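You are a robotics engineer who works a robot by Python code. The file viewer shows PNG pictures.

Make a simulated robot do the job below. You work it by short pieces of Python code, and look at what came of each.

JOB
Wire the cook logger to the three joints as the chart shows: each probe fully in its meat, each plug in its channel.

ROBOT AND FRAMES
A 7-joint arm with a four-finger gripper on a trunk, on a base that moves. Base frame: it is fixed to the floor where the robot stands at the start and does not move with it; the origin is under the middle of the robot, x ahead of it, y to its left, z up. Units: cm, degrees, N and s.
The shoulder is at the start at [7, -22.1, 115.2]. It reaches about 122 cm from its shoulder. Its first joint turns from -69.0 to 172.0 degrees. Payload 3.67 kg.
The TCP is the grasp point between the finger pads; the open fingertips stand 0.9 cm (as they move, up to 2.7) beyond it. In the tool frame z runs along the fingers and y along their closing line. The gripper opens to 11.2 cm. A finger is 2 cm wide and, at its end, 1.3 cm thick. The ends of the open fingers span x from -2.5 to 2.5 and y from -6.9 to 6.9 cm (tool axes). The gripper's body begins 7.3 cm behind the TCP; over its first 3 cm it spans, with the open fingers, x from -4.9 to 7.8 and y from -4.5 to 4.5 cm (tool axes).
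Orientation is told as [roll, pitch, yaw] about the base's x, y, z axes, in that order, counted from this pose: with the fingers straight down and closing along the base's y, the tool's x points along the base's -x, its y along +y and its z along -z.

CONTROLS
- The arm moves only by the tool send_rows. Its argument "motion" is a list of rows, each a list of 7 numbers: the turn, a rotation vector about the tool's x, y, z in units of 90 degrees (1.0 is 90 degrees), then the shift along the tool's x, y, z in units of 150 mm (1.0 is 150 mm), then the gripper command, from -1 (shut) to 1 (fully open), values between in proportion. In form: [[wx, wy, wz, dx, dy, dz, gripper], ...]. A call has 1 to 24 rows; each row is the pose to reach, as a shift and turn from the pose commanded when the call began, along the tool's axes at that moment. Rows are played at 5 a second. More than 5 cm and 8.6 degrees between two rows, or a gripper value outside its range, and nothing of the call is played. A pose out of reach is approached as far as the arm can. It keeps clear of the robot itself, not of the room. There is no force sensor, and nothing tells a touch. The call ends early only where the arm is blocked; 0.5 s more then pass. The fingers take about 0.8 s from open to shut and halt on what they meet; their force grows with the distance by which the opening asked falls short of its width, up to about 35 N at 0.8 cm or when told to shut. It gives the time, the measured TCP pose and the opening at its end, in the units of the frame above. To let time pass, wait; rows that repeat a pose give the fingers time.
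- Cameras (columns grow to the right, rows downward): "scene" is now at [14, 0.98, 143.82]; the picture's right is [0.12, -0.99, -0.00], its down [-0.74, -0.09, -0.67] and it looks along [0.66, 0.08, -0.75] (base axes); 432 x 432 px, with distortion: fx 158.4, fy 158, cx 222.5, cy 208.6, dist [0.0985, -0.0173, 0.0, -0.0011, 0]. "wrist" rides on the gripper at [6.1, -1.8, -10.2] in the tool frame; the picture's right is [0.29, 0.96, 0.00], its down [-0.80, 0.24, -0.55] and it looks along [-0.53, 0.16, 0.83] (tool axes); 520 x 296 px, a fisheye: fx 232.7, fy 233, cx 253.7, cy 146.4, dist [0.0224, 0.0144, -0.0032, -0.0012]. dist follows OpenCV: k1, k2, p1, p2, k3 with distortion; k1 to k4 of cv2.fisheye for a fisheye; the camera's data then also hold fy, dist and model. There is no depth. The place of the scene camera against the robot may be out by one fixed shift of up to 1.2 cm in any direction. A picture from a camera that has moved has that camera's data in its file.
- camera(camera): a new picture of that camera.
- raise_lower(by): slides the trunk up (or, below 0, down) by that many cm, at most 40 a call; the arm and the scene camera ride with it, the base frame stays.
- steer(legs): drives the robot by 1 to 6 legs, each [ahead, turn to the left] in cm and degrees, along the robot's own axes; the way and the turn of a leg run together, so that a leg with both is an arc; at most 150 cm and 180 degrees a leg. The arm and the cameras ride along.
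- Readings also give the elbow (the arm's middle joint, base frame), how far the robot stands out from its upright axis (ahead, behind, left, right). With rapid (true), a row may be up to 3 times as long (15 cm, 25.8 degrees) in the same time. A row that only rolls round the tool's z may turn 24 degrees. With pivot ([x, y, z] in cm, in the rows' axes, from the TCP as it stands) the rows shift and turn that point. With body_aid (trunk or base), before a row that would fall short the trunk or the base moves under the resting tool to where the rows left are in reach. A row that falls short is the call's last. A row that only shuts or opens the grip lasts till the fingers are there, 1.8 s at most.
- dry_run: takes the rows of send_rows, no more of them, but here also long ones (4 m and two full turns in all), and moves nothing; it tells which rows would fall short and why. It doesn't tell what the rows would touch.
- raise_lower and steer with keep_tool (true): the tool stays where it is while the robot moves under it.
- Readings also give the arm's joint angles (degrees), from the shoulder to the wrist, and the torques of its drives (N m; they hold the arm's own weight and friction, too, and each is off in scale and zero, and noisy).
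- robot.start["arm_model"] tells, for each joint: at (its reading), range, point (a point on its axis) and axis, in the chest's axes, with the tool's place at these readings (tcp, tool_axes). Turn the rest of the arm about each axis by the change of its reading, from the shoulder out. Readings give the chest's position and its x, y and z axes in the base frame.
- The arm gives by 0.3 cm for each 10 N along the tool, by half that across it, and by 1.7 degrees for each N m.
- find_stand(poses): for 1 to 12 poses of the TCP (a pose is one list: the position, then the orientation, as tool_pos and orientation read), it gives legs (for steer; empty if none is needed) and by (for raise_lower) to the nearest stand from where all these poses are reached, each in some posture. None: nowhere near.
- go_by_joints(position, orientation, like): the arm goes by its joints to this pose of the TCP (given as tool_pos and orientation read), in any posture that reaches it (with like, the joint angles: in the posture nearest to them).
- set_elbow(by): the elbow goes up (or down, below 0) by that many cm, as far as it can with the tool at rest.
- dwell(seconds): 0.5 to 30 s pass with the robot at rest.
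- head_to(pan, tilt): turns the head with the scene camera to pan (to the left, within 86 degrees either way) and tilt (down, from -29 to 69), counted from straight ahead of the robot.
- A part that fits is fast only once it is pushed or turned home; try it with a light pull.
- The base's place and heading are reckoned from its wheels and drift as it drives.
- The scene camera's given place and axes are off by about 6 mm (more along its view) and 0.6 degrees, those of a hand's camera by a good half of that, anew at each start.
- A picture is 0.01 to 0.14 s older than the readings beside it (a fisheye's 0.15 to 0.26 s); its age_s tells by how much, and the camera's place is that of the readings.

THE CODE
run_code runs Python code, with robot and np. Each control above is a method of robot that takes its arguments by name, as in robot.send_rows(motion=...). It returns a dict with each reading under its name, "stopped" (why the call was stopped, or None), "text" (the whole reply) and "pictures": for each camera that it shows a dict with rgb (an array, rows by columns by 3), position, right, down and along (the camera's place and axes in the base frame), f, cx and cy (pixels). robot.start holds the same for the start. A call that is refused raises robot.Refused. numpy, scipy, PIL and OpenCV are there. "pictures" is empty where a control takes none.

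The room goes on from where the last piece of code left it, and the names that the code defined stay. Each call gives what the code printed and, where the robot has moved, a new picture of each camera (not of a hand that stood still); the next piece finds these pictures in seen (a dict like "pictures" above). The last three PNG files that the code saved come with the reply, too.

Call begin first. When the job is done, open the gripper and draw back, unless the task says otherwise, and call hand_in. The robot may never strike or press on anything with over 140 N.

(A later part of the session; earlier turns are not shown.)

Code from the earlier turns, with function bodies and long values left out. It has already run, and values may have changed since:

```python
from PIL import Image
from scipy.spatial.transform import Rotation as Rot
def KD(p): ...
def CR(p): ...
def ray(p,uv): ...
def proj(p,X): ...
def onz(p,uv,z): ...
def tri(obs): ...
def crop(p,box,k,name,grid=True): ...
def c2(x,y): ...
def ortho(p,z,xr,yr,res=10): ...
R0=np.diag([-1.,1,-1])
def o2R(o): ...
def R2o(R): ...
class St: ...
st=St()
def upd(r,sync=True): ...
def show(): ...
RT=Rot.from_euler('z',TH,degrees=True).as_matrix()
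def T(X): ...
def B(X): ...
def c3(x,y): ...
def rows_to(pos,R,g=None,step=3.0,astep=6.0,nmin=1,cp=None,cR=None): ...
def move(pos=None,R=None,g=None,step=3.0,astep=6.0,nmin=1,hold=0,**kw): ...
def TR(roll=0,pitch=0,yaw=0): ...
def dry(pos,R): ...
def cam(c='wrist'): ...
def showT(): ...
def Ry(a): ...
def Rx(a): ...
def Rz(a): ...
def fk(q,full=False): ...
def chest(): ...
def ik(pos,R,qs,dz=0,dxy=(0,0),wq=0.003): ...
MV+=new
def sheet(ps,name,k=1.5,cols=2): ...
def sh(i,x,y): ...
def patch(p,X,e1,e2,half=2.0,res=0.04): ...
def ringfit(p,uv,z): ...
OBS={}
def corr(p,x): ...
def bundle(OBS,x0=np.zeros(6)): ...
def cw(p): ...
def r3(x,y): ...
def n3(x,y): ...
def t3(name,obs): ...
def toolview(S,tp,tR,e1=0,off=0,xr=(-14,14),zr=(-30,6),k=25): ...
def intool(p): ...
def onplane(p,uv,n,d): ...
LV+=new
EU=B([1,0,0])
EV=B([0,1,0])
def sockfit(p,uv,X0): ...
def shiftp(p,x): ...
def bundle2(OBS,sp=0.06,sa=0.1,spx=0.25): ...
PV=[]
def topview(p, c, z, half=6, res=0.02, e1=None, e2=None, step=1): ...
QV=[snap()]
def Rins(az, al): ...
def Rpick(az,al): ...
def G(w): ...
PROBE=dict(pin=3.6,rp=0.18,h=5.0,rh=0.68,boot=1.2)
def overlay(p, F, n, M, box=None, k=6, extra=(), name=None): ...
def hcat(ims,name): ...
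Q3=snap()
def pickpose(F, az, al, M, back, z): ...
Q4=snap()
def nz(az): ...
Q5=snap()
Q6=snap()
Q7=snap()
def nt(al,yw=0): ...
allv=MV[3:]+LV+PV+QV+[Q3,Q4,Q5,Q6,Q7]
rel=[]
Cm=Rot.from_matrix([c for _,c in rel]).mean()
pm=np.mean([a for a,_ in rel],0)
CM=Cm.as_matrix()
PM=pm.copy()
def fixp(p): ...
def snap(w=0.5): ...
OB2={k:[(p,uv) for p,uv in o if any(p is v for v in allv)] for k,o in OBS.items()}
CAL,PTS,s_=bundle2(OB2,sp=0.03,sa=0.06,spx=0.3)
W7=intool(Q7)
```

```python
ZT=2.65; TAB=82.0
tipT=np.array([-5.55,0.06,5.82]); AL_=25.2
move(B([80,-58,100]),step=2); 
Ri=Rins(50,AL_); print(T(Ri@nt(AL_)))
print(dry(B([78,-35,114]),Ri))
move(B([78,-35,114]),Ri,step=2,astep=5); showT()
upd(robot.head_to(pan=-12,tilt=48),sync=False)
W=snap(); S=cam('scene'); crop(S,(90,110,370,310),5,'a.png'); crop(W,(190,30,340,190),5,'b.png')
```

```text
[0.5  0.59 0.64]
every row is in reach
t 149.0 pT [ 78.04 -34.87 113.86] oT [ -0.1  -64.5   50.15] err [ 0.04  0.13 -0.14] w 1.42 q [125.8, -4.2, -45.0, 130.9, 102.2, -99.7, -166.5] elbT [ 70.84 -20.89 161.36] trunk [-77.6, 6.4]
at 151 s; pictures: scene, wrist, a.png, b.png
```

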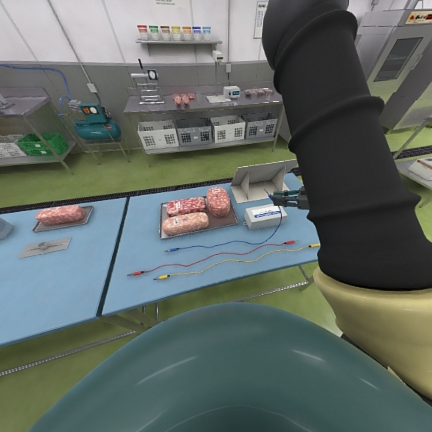

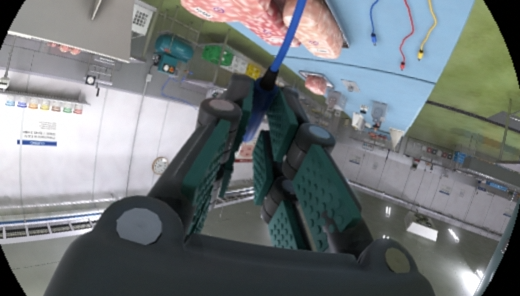

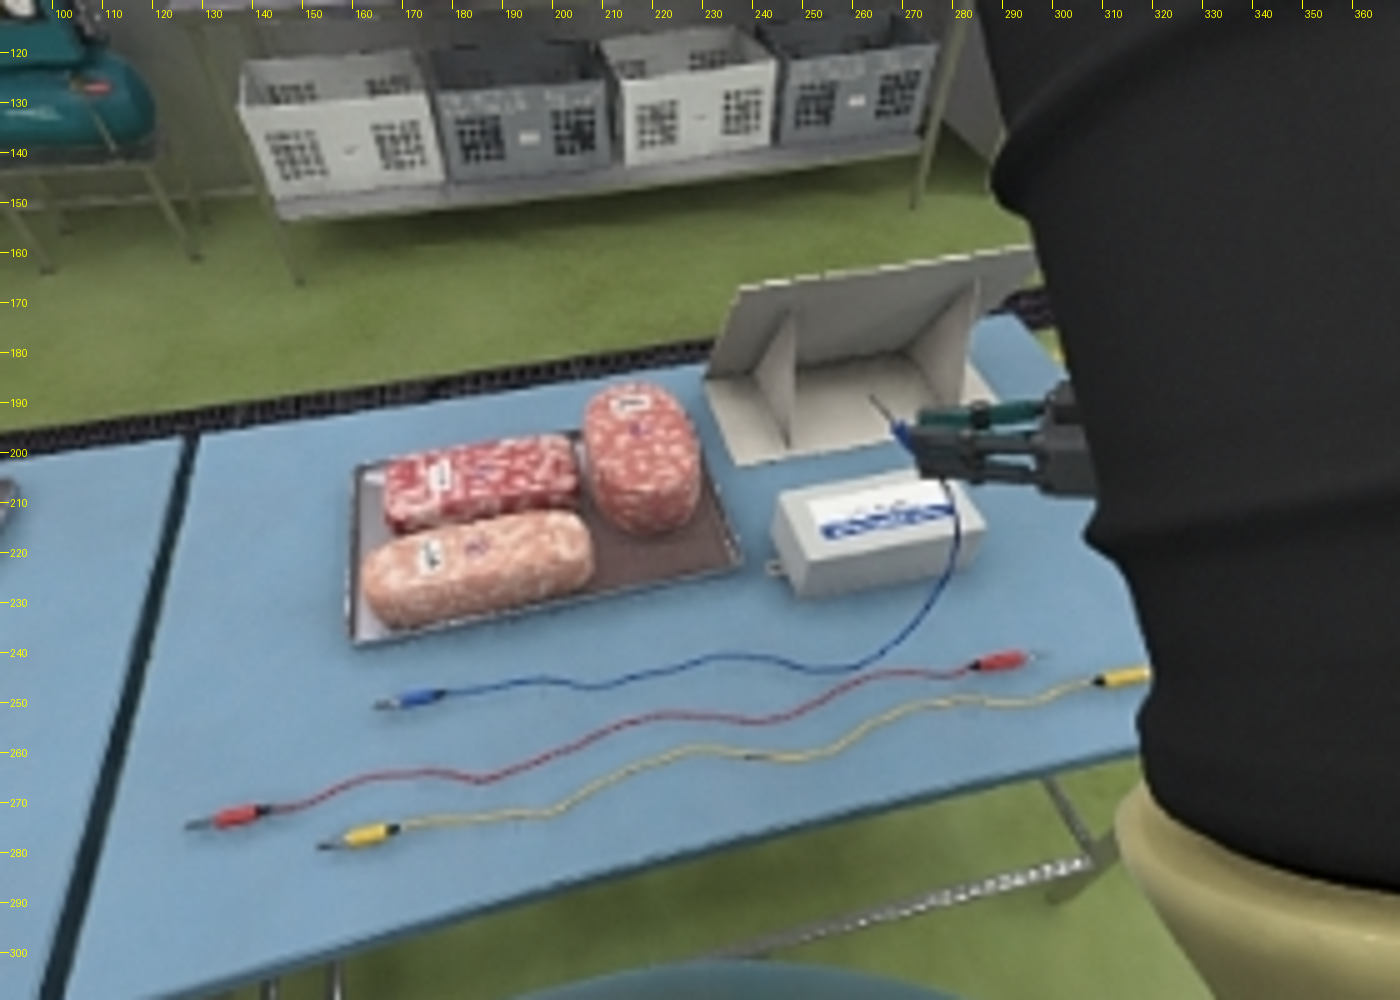

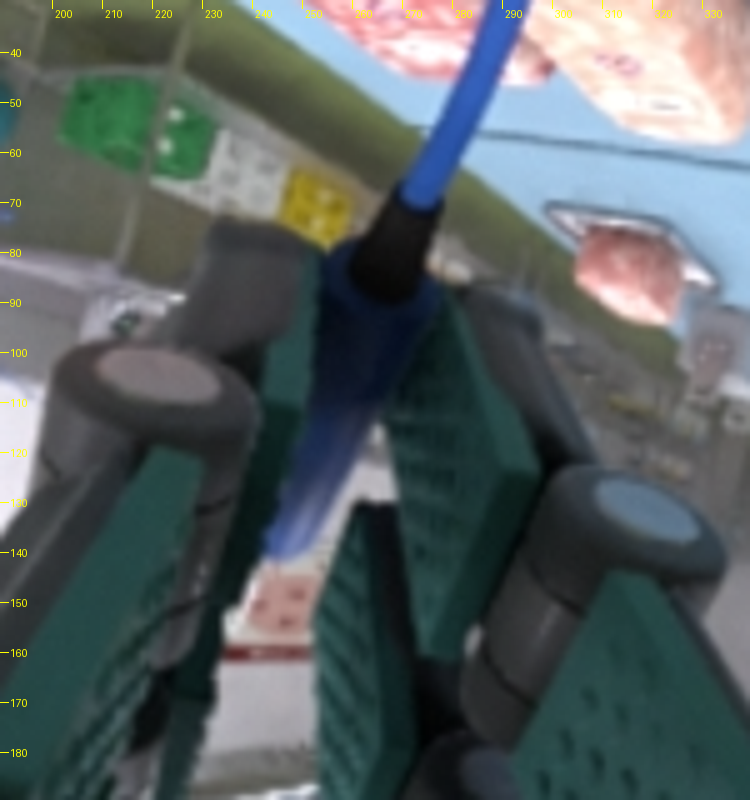

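```python
def Rins(az,al): return RT@Rz(az)@Ry(-(90-al))@R0@Rz(180)
print(T(Rins(50,AL_)@nt(AL_)))
R1=st.cR.copy()
move(B([82,-28,113]),R1@Rz(90),step=2,astep=6); showT()
move(B([86,-20,113]),Rins(50,AL_),step=2,astep=6); showT()
W=snap(); S=cam('scene'); crop(S,(90,110,370,310),5,'a.png'); crop(W,(190,30,340,190),5,'b.png')
qn=np.array(st.r['joint angles'])
for k in ('ham','bacon','loin'):
    for az in (30,50,70):
        R=Rins(az,25); print(k,az,*ik(PTS[k]+[0,0,5]-2*R[:,2],R,qn))
```

```text
[ 0.  0. -1.]
t 154.7 pT [ 82.   -27.97 112.89] oT [ 64.3    0.1  -39.75] err [-0.    0.03 -0.11] w 1.42 q [132.0, -2.7, -31.9, 130.9, 106.6, -86.1, -75.9] elbT [ 67.74 -21.5  165.47] trunk [-77.6, 6.4]
t 158.4 pT [ 85.85 -19.85 112.69] oT [  -0.2    64.4  -129.75] err [-0.15  0.15 -0.31] w 1.42 q [137.7, 2.7, -16.4, 129.8, 111.4, -69.2, 12.5] elbT [ 64.59 -25.61 168.77] trunk [-77.6, 6.4]
ham 30 [117.33  -4.04  -5.31 104.7  145.15 -57.59  14.01] 0.0010710786041566208 [ 74.68 -18.67 153.3 ] [ 88.95 -23.64 107.59]
ham 50 [115.18  -0.01  -8.32  96.89 117.69 -61.45  22.03] 0.0008037207544805142 [ 75.51 -22.52 151.56] [ 93.83 -29.46 107.59]
ham 70 [110.9   -1.1  -14.04  85.41  97.97 -72.77  30.21] 0.0016404420666752538 [ 76.76 -21.89 147.95] [100.42 -33.26 107.59]
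bacon 30 [112.18 -11.84   9.1   96.52 162.   -49.27   1.48] 0.6400293076405946 [ 75.29 -10.77 148.53] [ 90.12  -3.68 103.28]
bacon 50 [110.97 -13.21   0.72  91.58 133.99 -53.47  18.04] 0.0009697580215667121 [ 75.47 -10.07 147.41] [ 94.66  -8.94 103.27]
bacon 70 [107.5  -12.44  -4.93  81.65 108.73 -61.81  29.92] 0.0015739675434261794 [ 76.49 -11.1  144.53] [101.24 -12.74 103.27]
loin 30 [110.83   3.83  23.78 115.02 162.   -59.52 -22.9 ] 2.810848828073478 [ 76.68 -24.01 148.07] [ 76.62  -4.74 103.95]
loin 50 [117.57 -16.53   4.13 112.16 144.08 -63.71   6.21] 0.0012028282662051811 [ 72.72  -6.95 152.51] [ 80.52  -7.97 105.02]
loin 70 [115.67 -13.14   0.38 104.54 116.99 -64.42  13.01] 0.0005520608189688152 [ 74.12 -10.16 151.35] [ 87.11 -11.77 105.02]
at 159 s; pictures: scene, wrist, a.png, b.png
```

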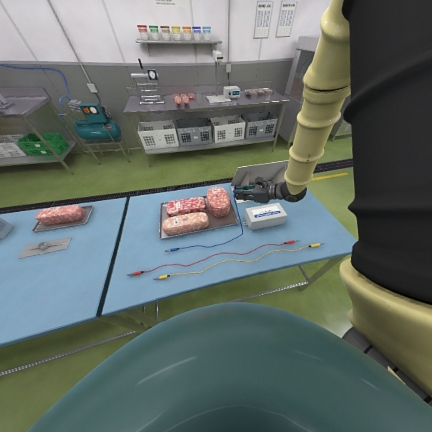

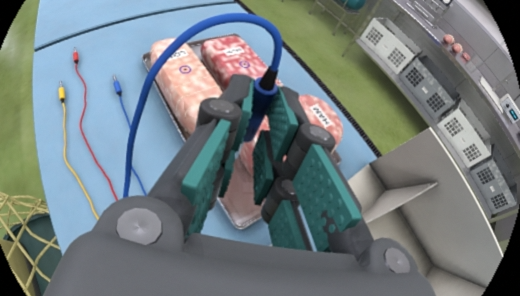

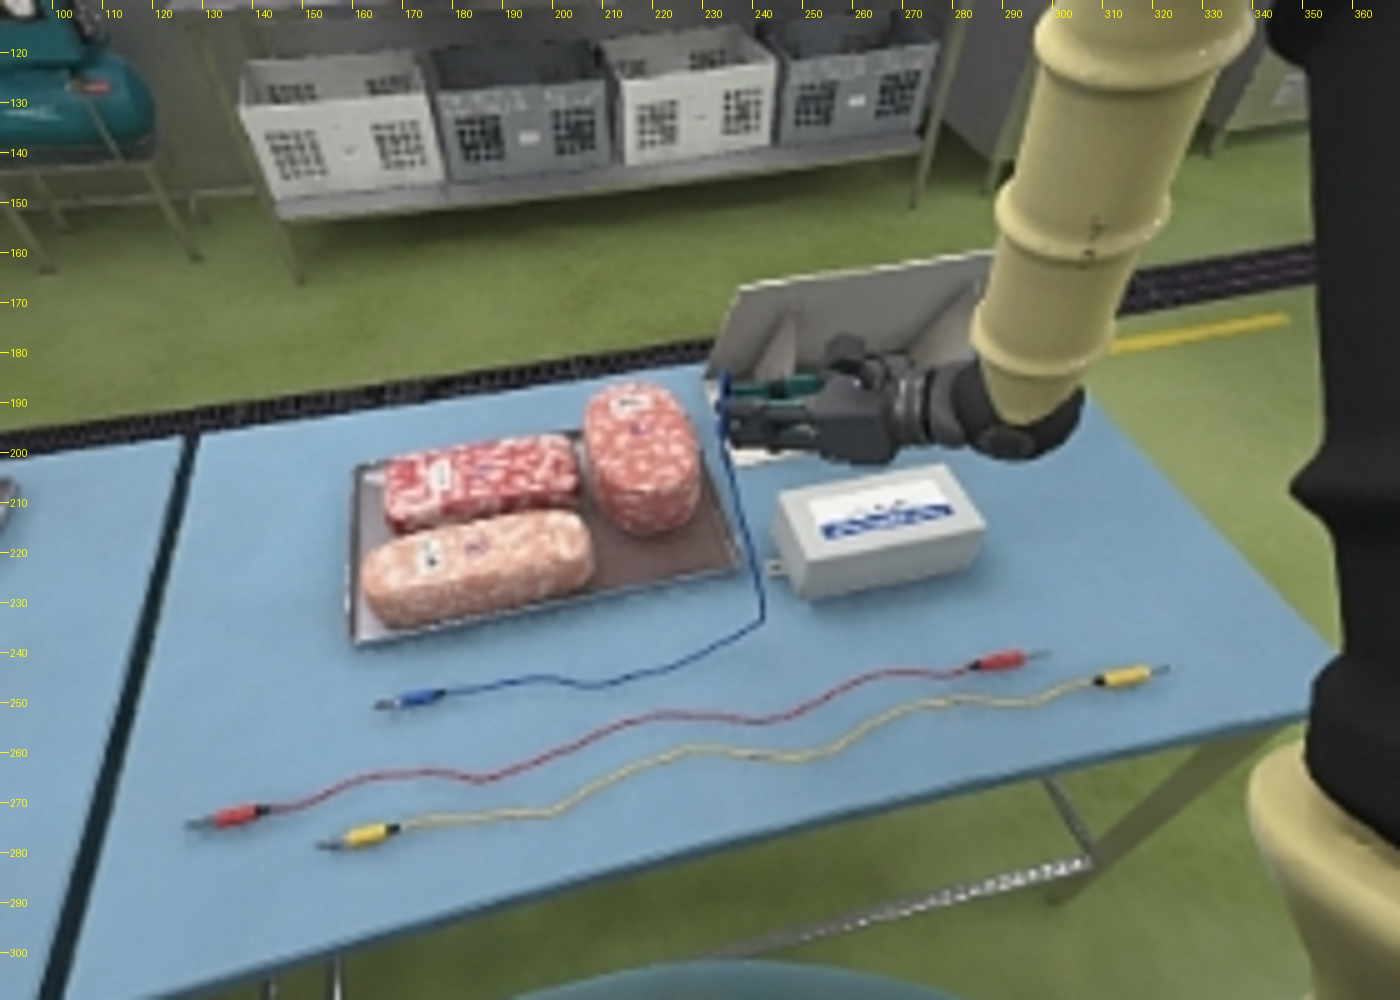

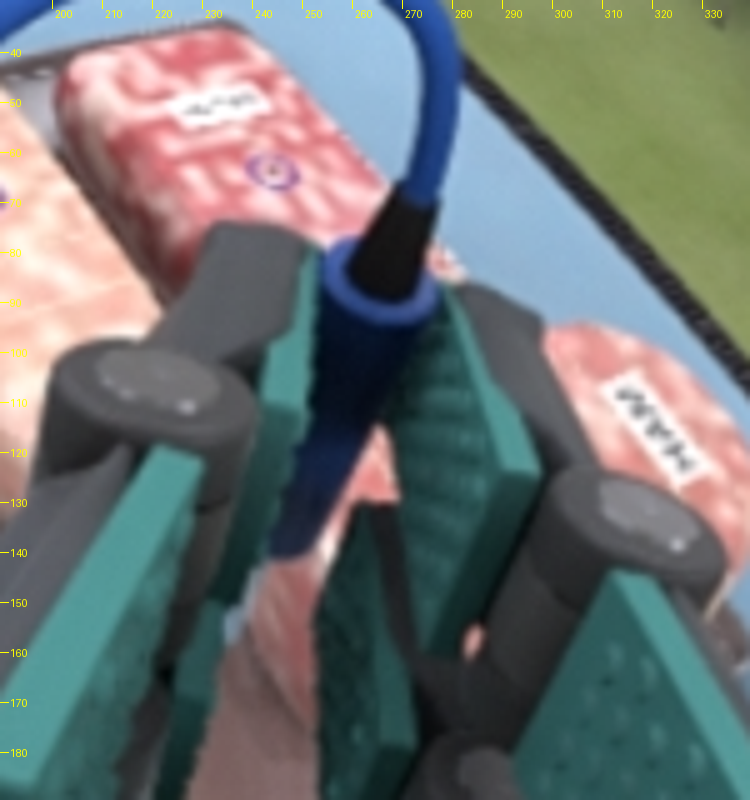

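```python
def tipto(X,R,**kw): return move(np.array(X)-R@tipT,R,**kw)
Ri=Rins(50,AL_); H=PTS['ham'].copy()
tipto(H+[0,0,8],Ri,step=2); A1=snap()
tipto(H+[0,0,2],Ri,step=1.5); A2=snap(); showT()
th=np.linspace(0,2*np.pi,25)[:,None]
def ringpts(H,r,e1=EU,e2=EV): return H+r*(np.cos(th)*e1+np.sin(th)*e2)
def ovl(p,H,M,al,box=(205,120,285,200),k=8,rr=1.05,e1=EU,e2=EV):
    n=p['tR']@nt(al); tip=p['tp']+p['tR']@tipT
    return overlay(cw(p),tip-n*M['pin'],n,M,box,k,extra=[ringpts(H,rr,e1,e2),H])
PROBE['pin']=3.85
hcat([ovl(A1,H,PROBE,AL_,(205,70,285,180),7),ovl(A2,H,PROBE,AL_,(205,70,285,180),7),crop(A2,(205,70,285,180),7,None)],'a.png')
```

```text
t 164.7 pT [105.92 -14.81 101.62] oT [  -0.3    64.4  -130.15] err [-0.07  0.07 -0.27] w 1.42 q [119.2, 0.1, -8.9, 100.1, 116.1, -61.1, 23.2] elbT [ 74.29 -22.75 154.98] trunk [-77.6, 6.4]
at 165 s; pictures: scene, wrist, a.png
```

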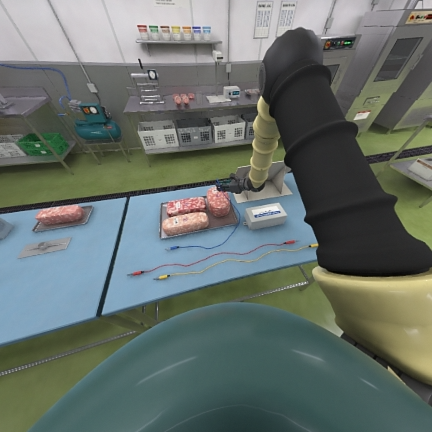

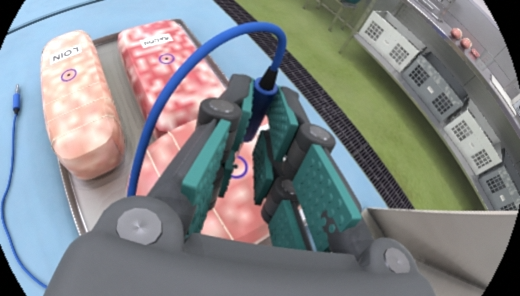

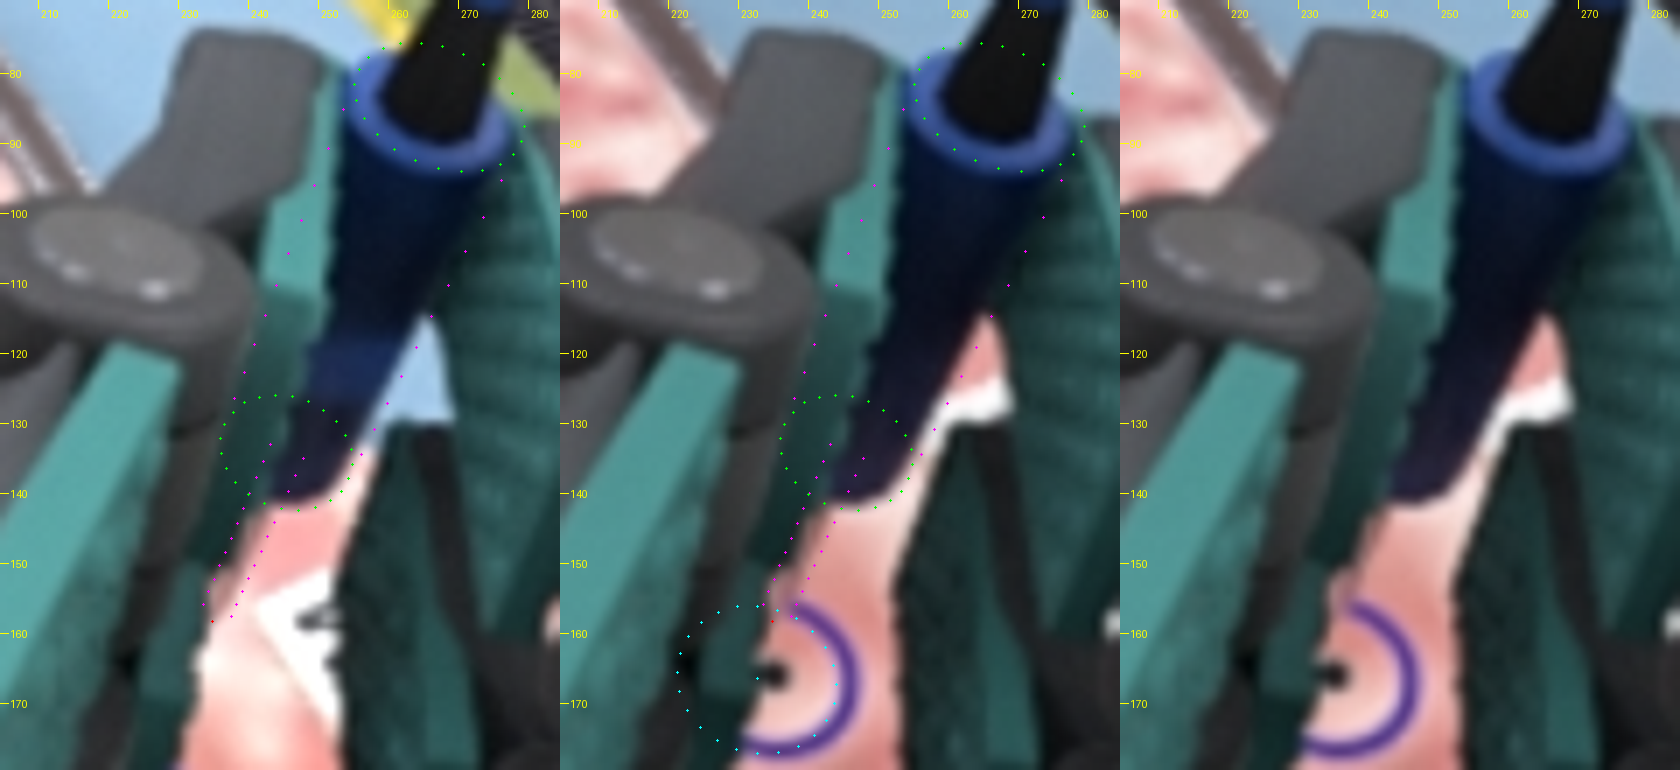

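```python
def tipnow(): return st.p+st.R@tipT
def servo(X,tol=0.03,n=3,step=1.0,gain=1.0):
    for i in range(n):
        e=np.array(X)-tipnow()
        if np.linalg.norm(e)<tol: break
        move(st.cp+e*(1 if i==0 else gain),step=step,hold=1)
    return np.array(X)-tipnow()
H=onz(cw(A2),(235.0,166.0),92.39); print(T(H))
print(servo(H+[0,0,0.6])); A3=snap(); showT()
hcat([ovl(A3,H,PROBE,AL_,(215,135,260,180),14),crop(A3,(215,135,260,180),14,None)],'a.png')
print(proj(cw(A3),tipnow()),proj(cw(A3),H))
```

```text
[108.12 -12.75  92.39]
[-0.03 -0.01  0.06]
t 167.2 pT [106.3  -14.9  100.46] oT [  -0.3    64.3  -130.25] err [-0.08  0.04 -0.32] w 1.42 q [117.9, 0.5, -8.6, 98.9, 116.1, -60.9, 22.9] elbT [ 74.45 -22.97 153.78] trunk [-77.6, 6.4]
[234.86 158.3 ] [233.29 161.23]
at 167 s; pictures: scene, wrist, a.png
```

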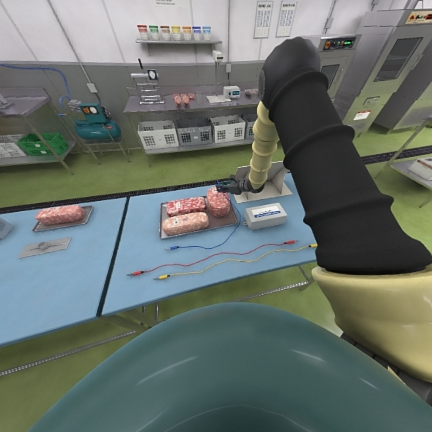

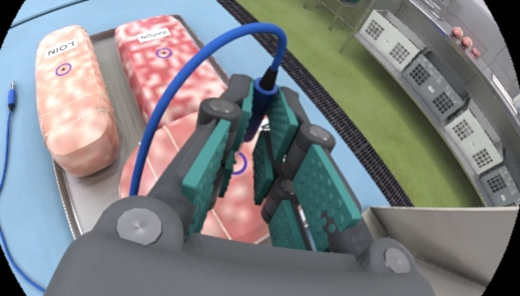

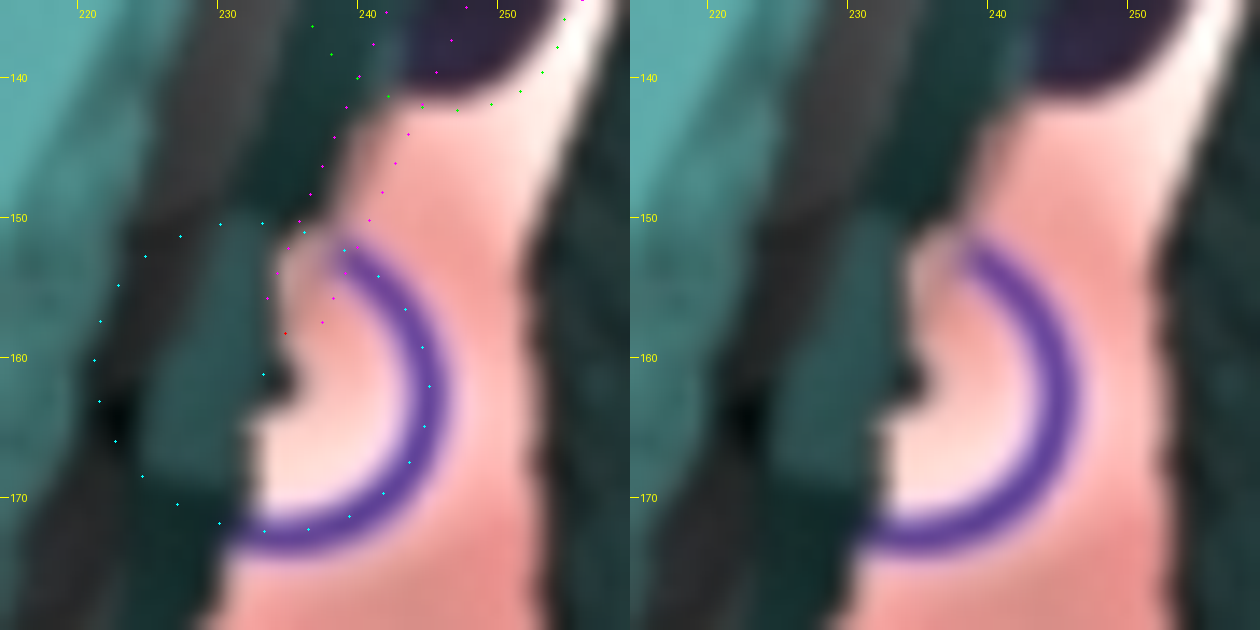

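```python
H=onz(cw(A3),(233.7,161.7),92.39); print(T(H)); servo(H+[0,0,0.4],n=1)
e0=st.p-st.cp
def push(d,n,step,lim,ref=None):
    d=np.array(d,float)
    for i in range(n):
        move(st.cp+d*step,hold=1)
        e=st.p-st.cp-e0; lag=-e@d
        print('depth %.2f lag %.2f'%((tipnow()-H)@d,lag),'tip-H',T(tipnow()-H),'e',T(e),R2o(RT.T@st.R),st.r['grip_width'],st.r['joint torques'][:6])
        if lag>lim: return False
    return True
push([0,0,-1],7,0.15,0.22)
A4=snap(); hcat([ovl(A4,H,PROBE,AL_,(215,135,260,180),14),crop(A4,(205,70,285,180),6,None)],'a.png')
```

```text
[108.13 -12.8   92.39]
depth -0.33 lag -0.03 tip-H [-0.08  0.02  0.33] e [-0.14 -0.02 -0.03] [  -0.3    64.4  -130.25] 1.42 [72.62, -2.8, -1.79, -5.52, 1.15, -2.02]
depth -0.13 lag -0.09 tip-H [-0.16  0.01  0.13] e [-0.24 -0.04 -0.09] [  -0.3    64.6  -130.35] 1.42 [71.34, -2.58, -1.81, -5.76, 1.09, -2.03]
depth -0.03 lag -0.03 tip-H [-0.01  0.17  0.03] e [-0.08  0.12 -0.03] [  -0.3    64.5  -130.35] 1.42 [71.07, -3.51, -1.6, -5.82, 1.21, -1.89]
depth 0.07 lag 0.02 tip-H [-0.1   0.1  -0.07] e [-0.17  0.05  0.02] [  -0.3    64.5  -130.35] 1.42 [71.18, -2.82, -1.48, -5.68, 1.24, -2.05]
depth 0.29 lag -0.05 tip-H [-0.18  0.09 -0.29] e [-0.22  0.06 -0.05] [  -0.3    64.3  -130.05] 1.42 [72.33, -3.69, -1.4, -5.88, 1.14, -2.11]
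depth 0.50 lag -0.12 tip-H [-0.02 -0.01 -0.5 ] e [-0.09 -0.05 -0.12] [  -0.1    64.5  -130.05] 1.42 [70.87, -2.85, -1.28, -4.99, 0.89, -2.01]
depth 0.67 lag -0.13 tip-H [-0.11  0.03 -0.67] e [-0.16 -0.03 -0.13] [  -0.5    64.5  -130.25] 1.42 [71.82, -2.56, -1.68, -5.8, 1.08, -2.01]
at 172 s; pictures: scene, wrist, a.png
```

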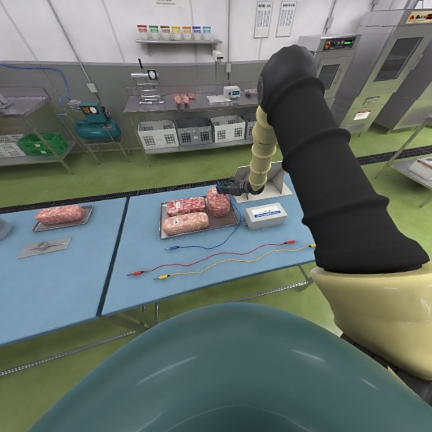

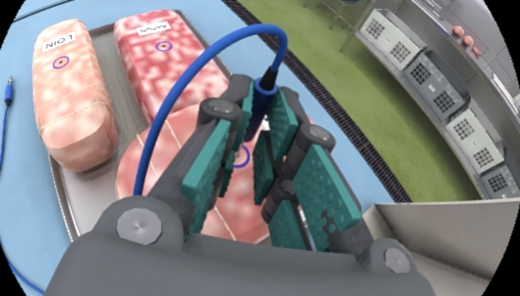

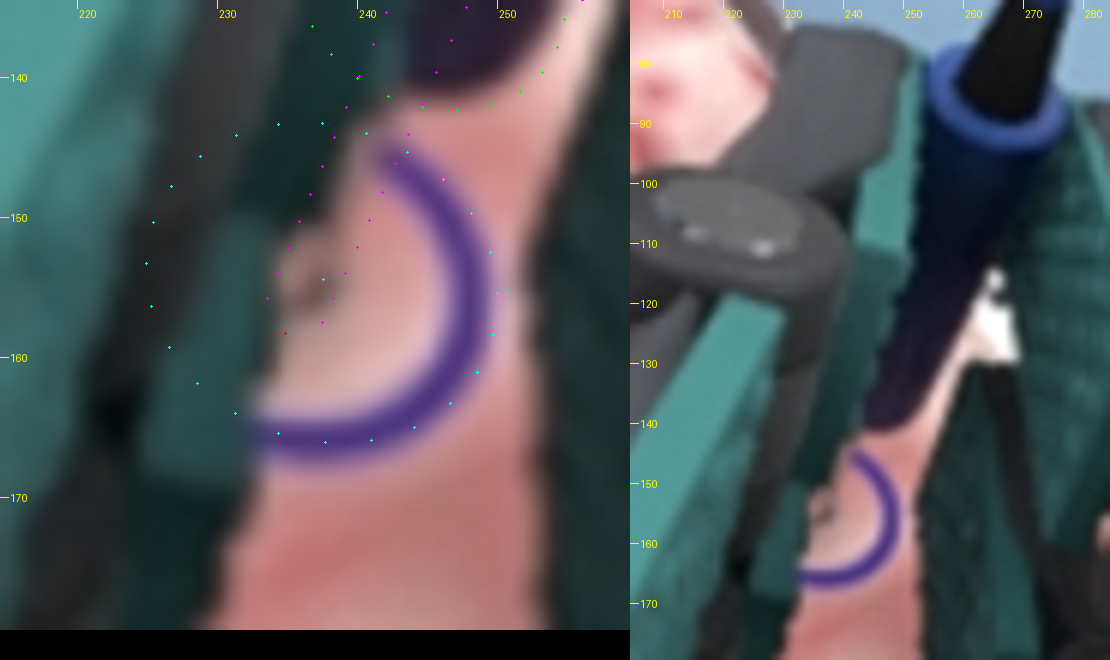

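```python
e0=np.array(B([-0.16,0.03,-0.05]))+e0
push([0,0,-1],9,0.3,0.35)
A5=snap(); S=cam('scene'); hcat([ovl(A5,H,PROBE,AL_,(205,70,285,180),7),crop(A5,(205,70,285,180),7,None),crop(S,(195,165,255,220),12,None)],'a.png')
```

```text
depth 0.87 lag 0.01 tip-H [-0.12  0.05 -0.87] e [-0.03 -0.02  0.01] [  -0.2    64.5  -130.15] 1.42 [70.44, -3.08, -1.54, -4.96, 0.7, -1.98]
depth 1.19 lag 0.00 tip-H [-0.05  0.   -1.19] e [ 0.04 -0.08  0.  ] [  -0.4    64.5  -130.25] 1.42 [72.38, -2.74, -1.48, -5.61, 1.15, -1.95]
depth 1.44 lag 0.04 tip-H [-0.08  0.11 -1.44] e [0.   0.04 0.04] [   0.     64.5  -129.85] 1.42 [69.98, -3.47, -0.93, -4.51, 0.4, -1.89]
depth 1.74 lag 0.05 tip-H [-0.19  0.   -1.74] e [-0.09 -0.06  0.05] [  -0.2    64.4  -130.25] 1.42 [70.91, -2.93, -1.69, -5.0, 0.8, -1.53]
depth 2.00 lag 0.08 tip-H [-0.07 -0.04 -2.  ] e [ 0.02 -0.14  0.08] [  -0.5    64.6  -130.45] 1.42 [70.17, -2.73, -1.72, -5.61, 0.94, -1.58]
depth 2.17 lag 0.20 tip-H [-0.02  0.14 -2.17] e [0.04 0.03 0.2 ] [  -0.1    64.8  -129.95] 1.42 [66.26, -2.48, -2.04, -3.54, 0.76, -0.86]
depth 2.50 lag 0.17 tip-H [-0.11  0.02 -2.5 ] e [-0.03 -0.09  0.17] [  -0.3    64.7  -130.15] 1.42 [66.77, -3.78, -1.78, -4.12, 0.42, -0.74]
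depth 2.85 lag 0.12 tip-H [-0.05  0.02 -2.85] e [ 0.02 -0.08  0.12] [  -0.2    64.7  -130.05] 1.42 [67.77, -3.86, -1.98, -3.53, 0.59, -0.84]
depth 3.11 lag 0.15 tip-H [-0.13  0.01 -3.11] e [-0.06 -0.12  0.15] [  -0.5    64.9  -130.25] 1.42 [66.24, -2.79, -2.14, -3.88, 0.56, -0.52]
at 178 s; pictures: scene, wrist, a.png
```

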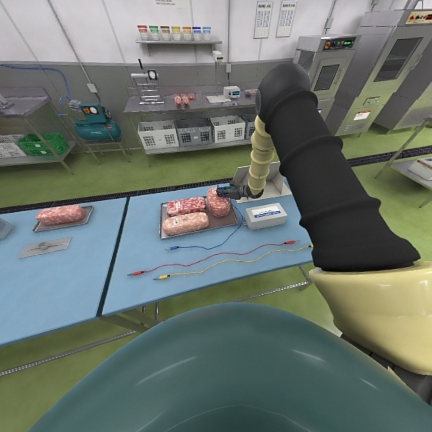

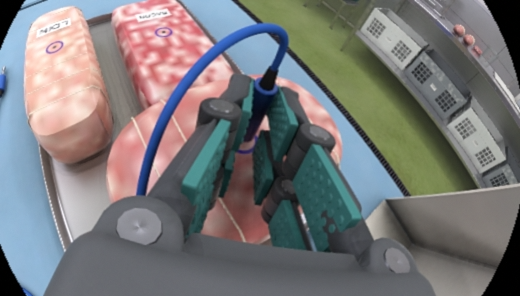

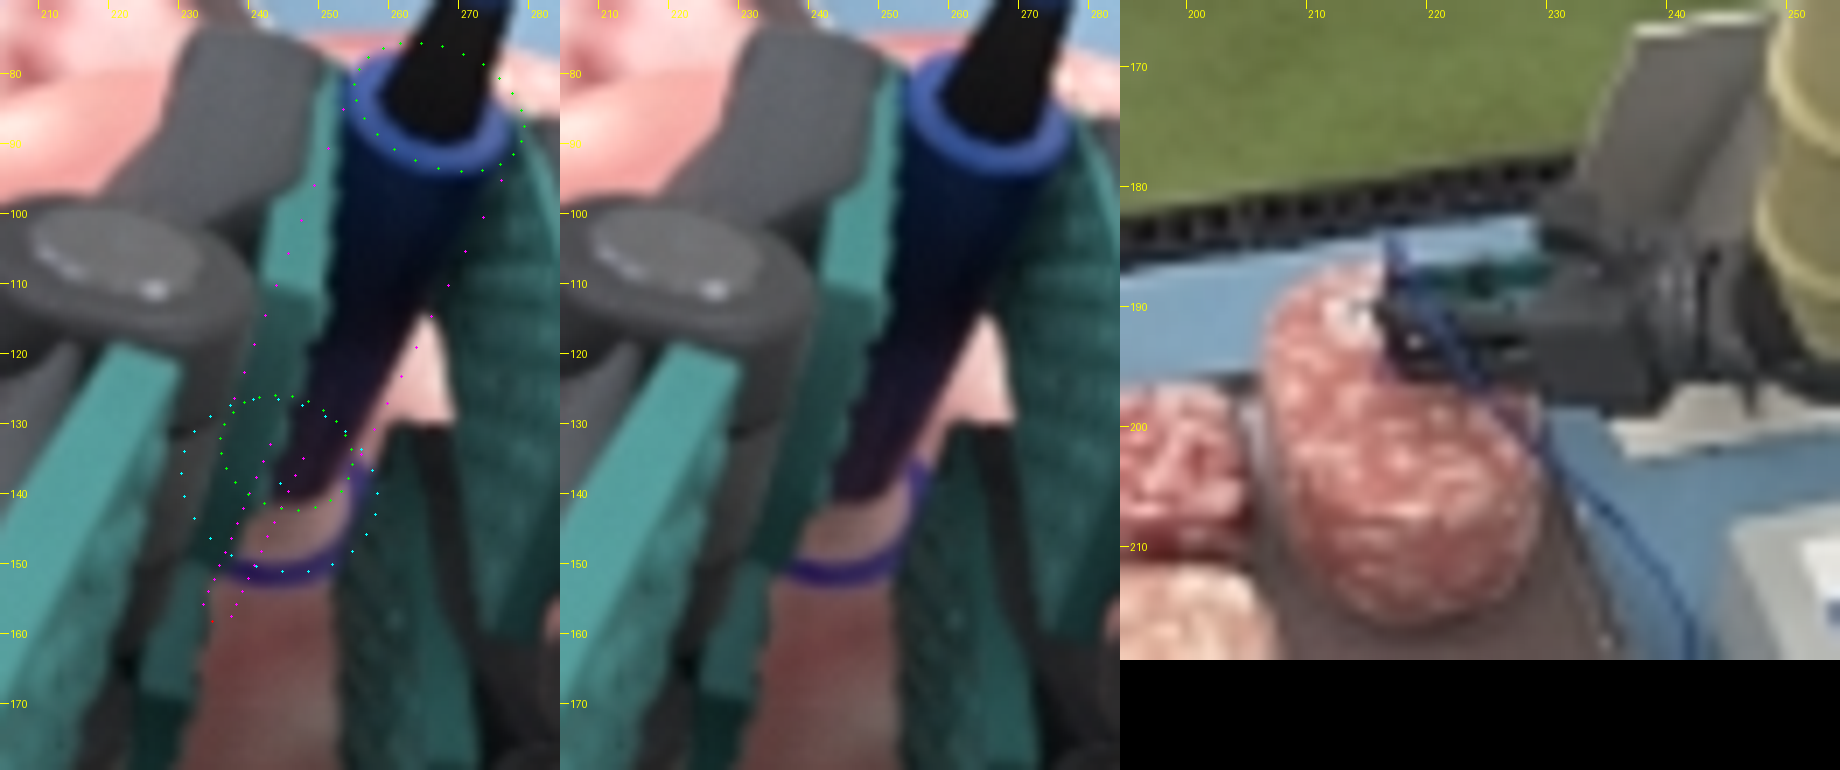

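```python
push([0,0,-1],9,0.17,0.55)
A6=snap(); S=cam('scene'); hcat([ovl(A6,H,PROBE,AL_,(205,70,285,180),7),crop(A6,(205,70,285,180),7,None),crop(S,(195,165,255,220),12,None)],'a.png')
```

```text
depth 3.35 lag 0.09 tip-H [-0.07  0.02 -3.35] e [-0.   -0.09  0.09] [  -0.3    64.8  -130.25] 1.42 [66.94, -3.05, -2.36, -3.65, 0.52, -0.41]
depth 3.50 lag 0.11 tip-H [-0.14  0.06 -3.5 ] e [-0.07 -0.05  0.11] [  -0.3    64.8  -130.15] 1.42 [66.15, -2.82, -2.23, -3.6, 0.55, -0.46]
depth 3.56 lag 0.22 tip-H [-0.13  0.06 -3.56] e [-0.06 -0.04  0.22] [  -0.2    64.7  -130.15] 1.42 [66.65, -3.08, -1.43, -3.78, 0.34, -0.78]
depth 3.83 lag 0.12 tip-H [-0.24  0.12 -3.83] e [-0.16  0.    0.12] [  -0.5    64.8  -130.25] 1.42 [66.81, -2.91, -2.13, -3.75, 0.48, -0.51]
depth 3.86 lag 0.26 tip-H [-0.16  0.02 -3.86] e [-0.09 -0.08  0.26] [  -0.3    64.7  -130.25] 1.42 [66.65, -2.52, -2.2, -3.14, 0.42, -0.38]
depth 3.87 lag 0.42 tip-H [-0.16  0.03 -3.87] e [-0.1  -0.08  0.42] [  -0.2    64.8  -130.15] 1.42 [61.98, -3.39, -1.81, -1.73, 0.08, 0.21]
depth 3.85 lag 0.58 tip-H [-0.12  0.06 -3.85] e [-0.1  -0.09  0.58] [  -0.1    65.3  -130.05] 1.42 [55.84, -2.55, -2.77, -0.46, -0.25, 1.63]
at 182 s; pictures: scene, wrist, a.png
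```

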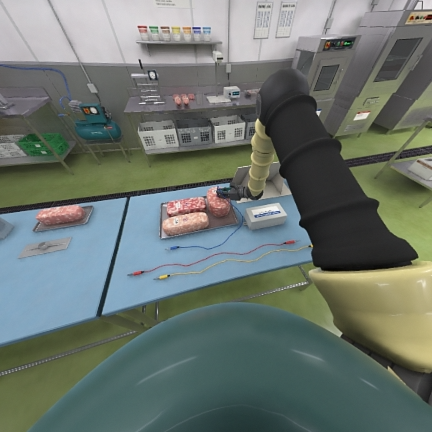

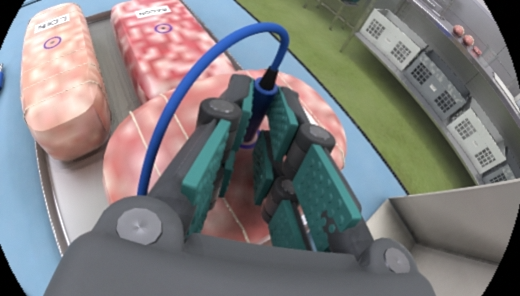

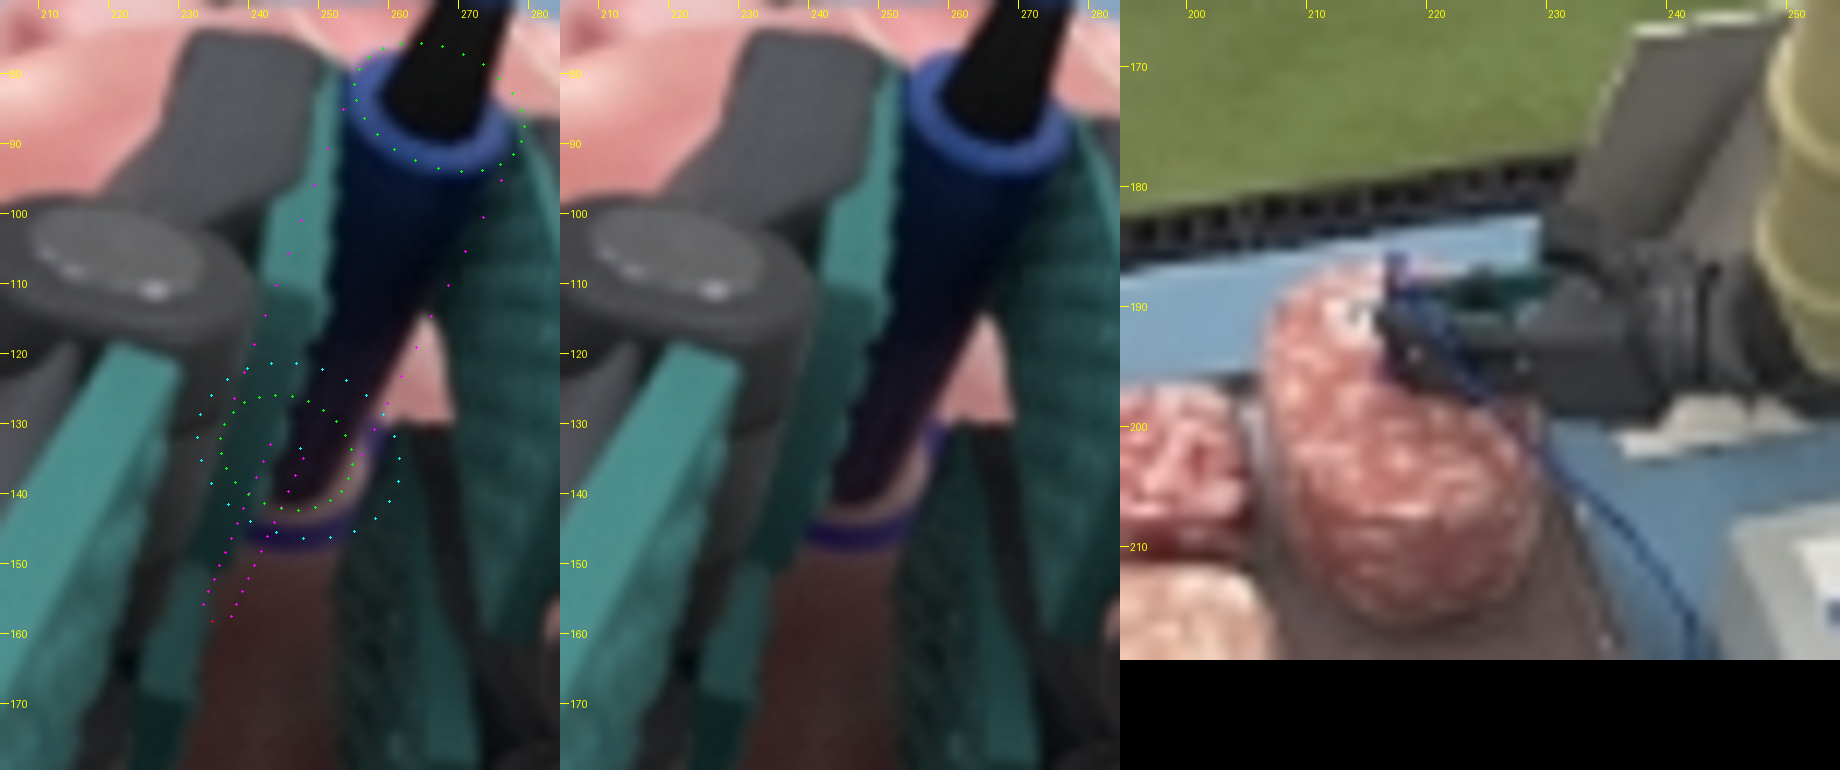

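```python
move(st.cp+[0,0,0.4],hold=1)
move(g=G(3.2),hold=3); A7=snap()
move(st.cp+np.array([0,0,0.3])-st.cR[:,2]*5,step=1.5); A8=snap()
move(st.cp+B([1.5,-3,0])-st.cR[:,2]*1,g=G(7),step=1.5,hold=2); A9=snap(); showT()
HB=H.copy()
hcat([overlay(cw(p),H,[0,0,-1],PROBE,k=6,extra=[ringpts(H,1.05)]) for p in (A7,A8,A9)],'a.png')
```

```text
t 187.7 pT [104.16 -22.13  98.75] oT [  -0.3    64.8  -130.25] err [-0.2   0.02 -0.2 ] w 6.98 q [115.9, 4.7, -12.8, 99.0, 112.4, -65.6, 21.7] elbT [ 75.22 -27.06 152.32] trunk [-77.6, 6.4]
at 188 s; pictures: scene, wrist
```

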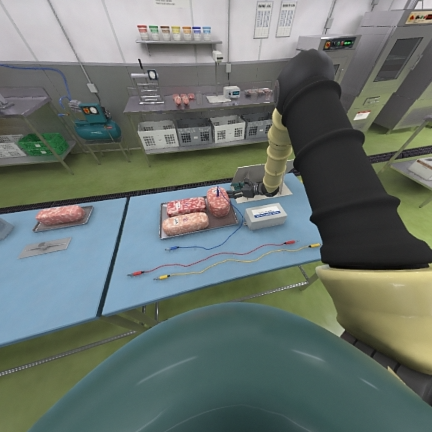

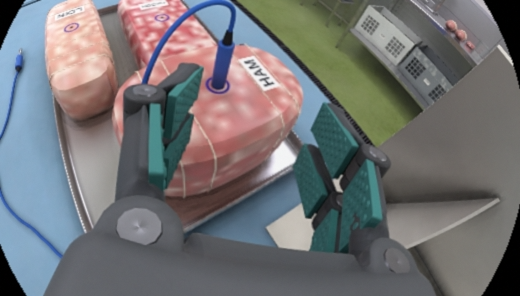

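```python
import os; print(os.listdir('.'), Image.open('a.png').size)
hcat([overlay(cw(A8),H,[0,0,-1],PROBE,box=(215,20,315,140),k=7,extra=[ringpts(H,1.05)]),overlay(cw(A9),H,[0,0,-1],PROBE,box=(185,20,255,110),k=9,extra=[ringpts(H,1.05)])],'b.png')
```

```text
['now.json', '.link', '.new', 'a.png', '.mark', 'c.png', '.shown', 'printed.txt', 'pics', 'b.png'] (2022, 720)
at 188 s; pictures: b.png
```

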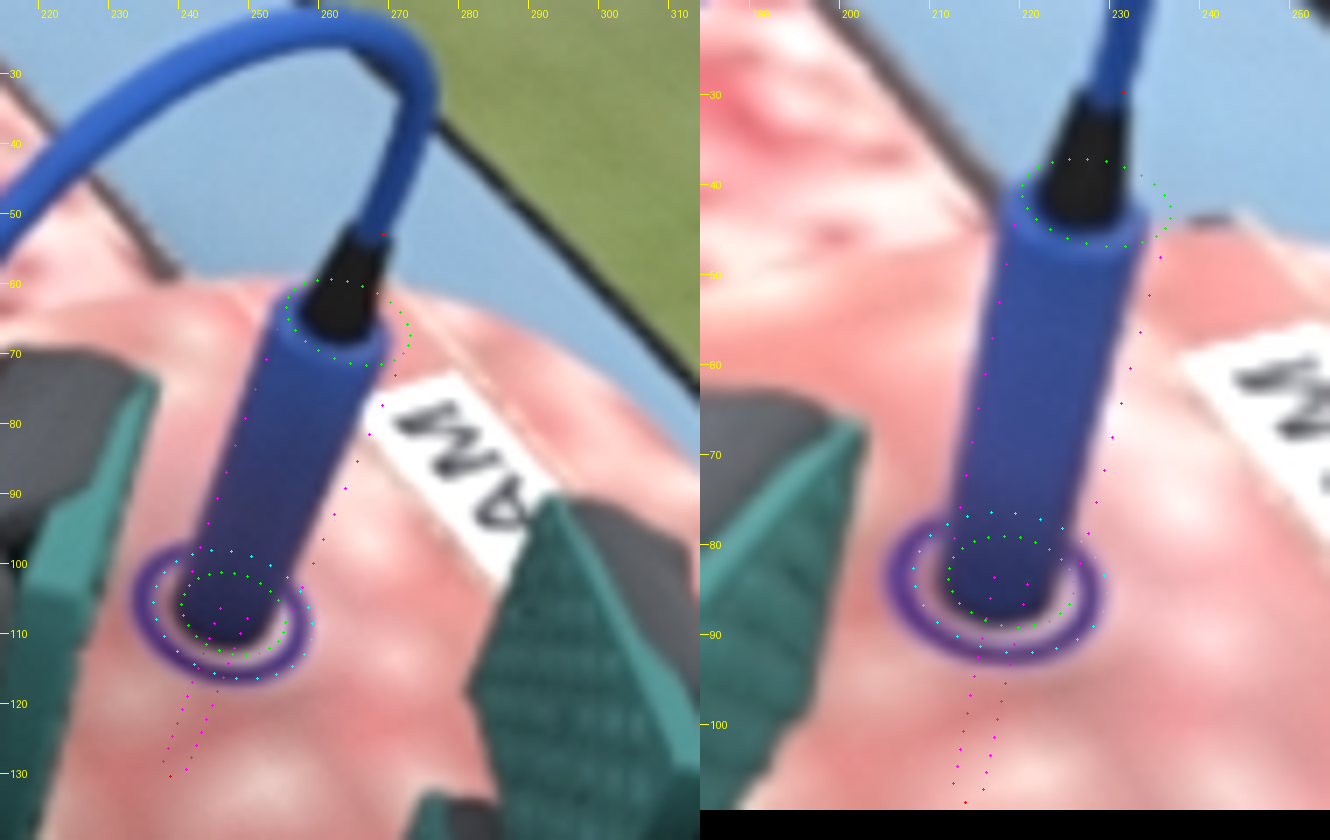

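```python
move(st.cp+B([-2,-3,8]),g=G(4)); move(B([88,-28,118]))
Wt=snap()
r=upd(robot.go_by_joints(position=list(B([76,-15,116])),orientation=list(R2o(TR(0,0,90))),like=[128,28,45,118,-65,-55,-25])); showT()
move(B([79,14,100]),TR(0,0,90),g=G(5)); move(B([80,15,91])); P1=snap(); showT()
S=cam('scene'); crop(S,(90,110,370,310),5,'a.png')
Image.fromarray(topview(P1,(80,17),82.7,6,.015)).save('b.png')
```

```text
t 196.7 pT [ 76.04 -15.02 115.99] oT [-0.2  -0.2  89.85] err [0. 0. 0.] w 3.96 q [140.2, 35.9, 37.8, 129.1, -65.7, -55.0, -23.0] elbT [ 56.89 -51.07 164.26] trunk [-77.6, 6.4]
t 201.5 pT [79.83 14.91 90.92] oT [ 0.    0.3  90.15] err [-0.17 -0.09 -0.08] w 4.96 q [111.7, -3.8, 42.1, 103.7, -72.2, -39.6, -1.2] elbT [ 76.   -16.29 149.6 ] trunk [-77.6, 6.4]
at 201 s; pictures: scene, wrist, a.png, b.png
```

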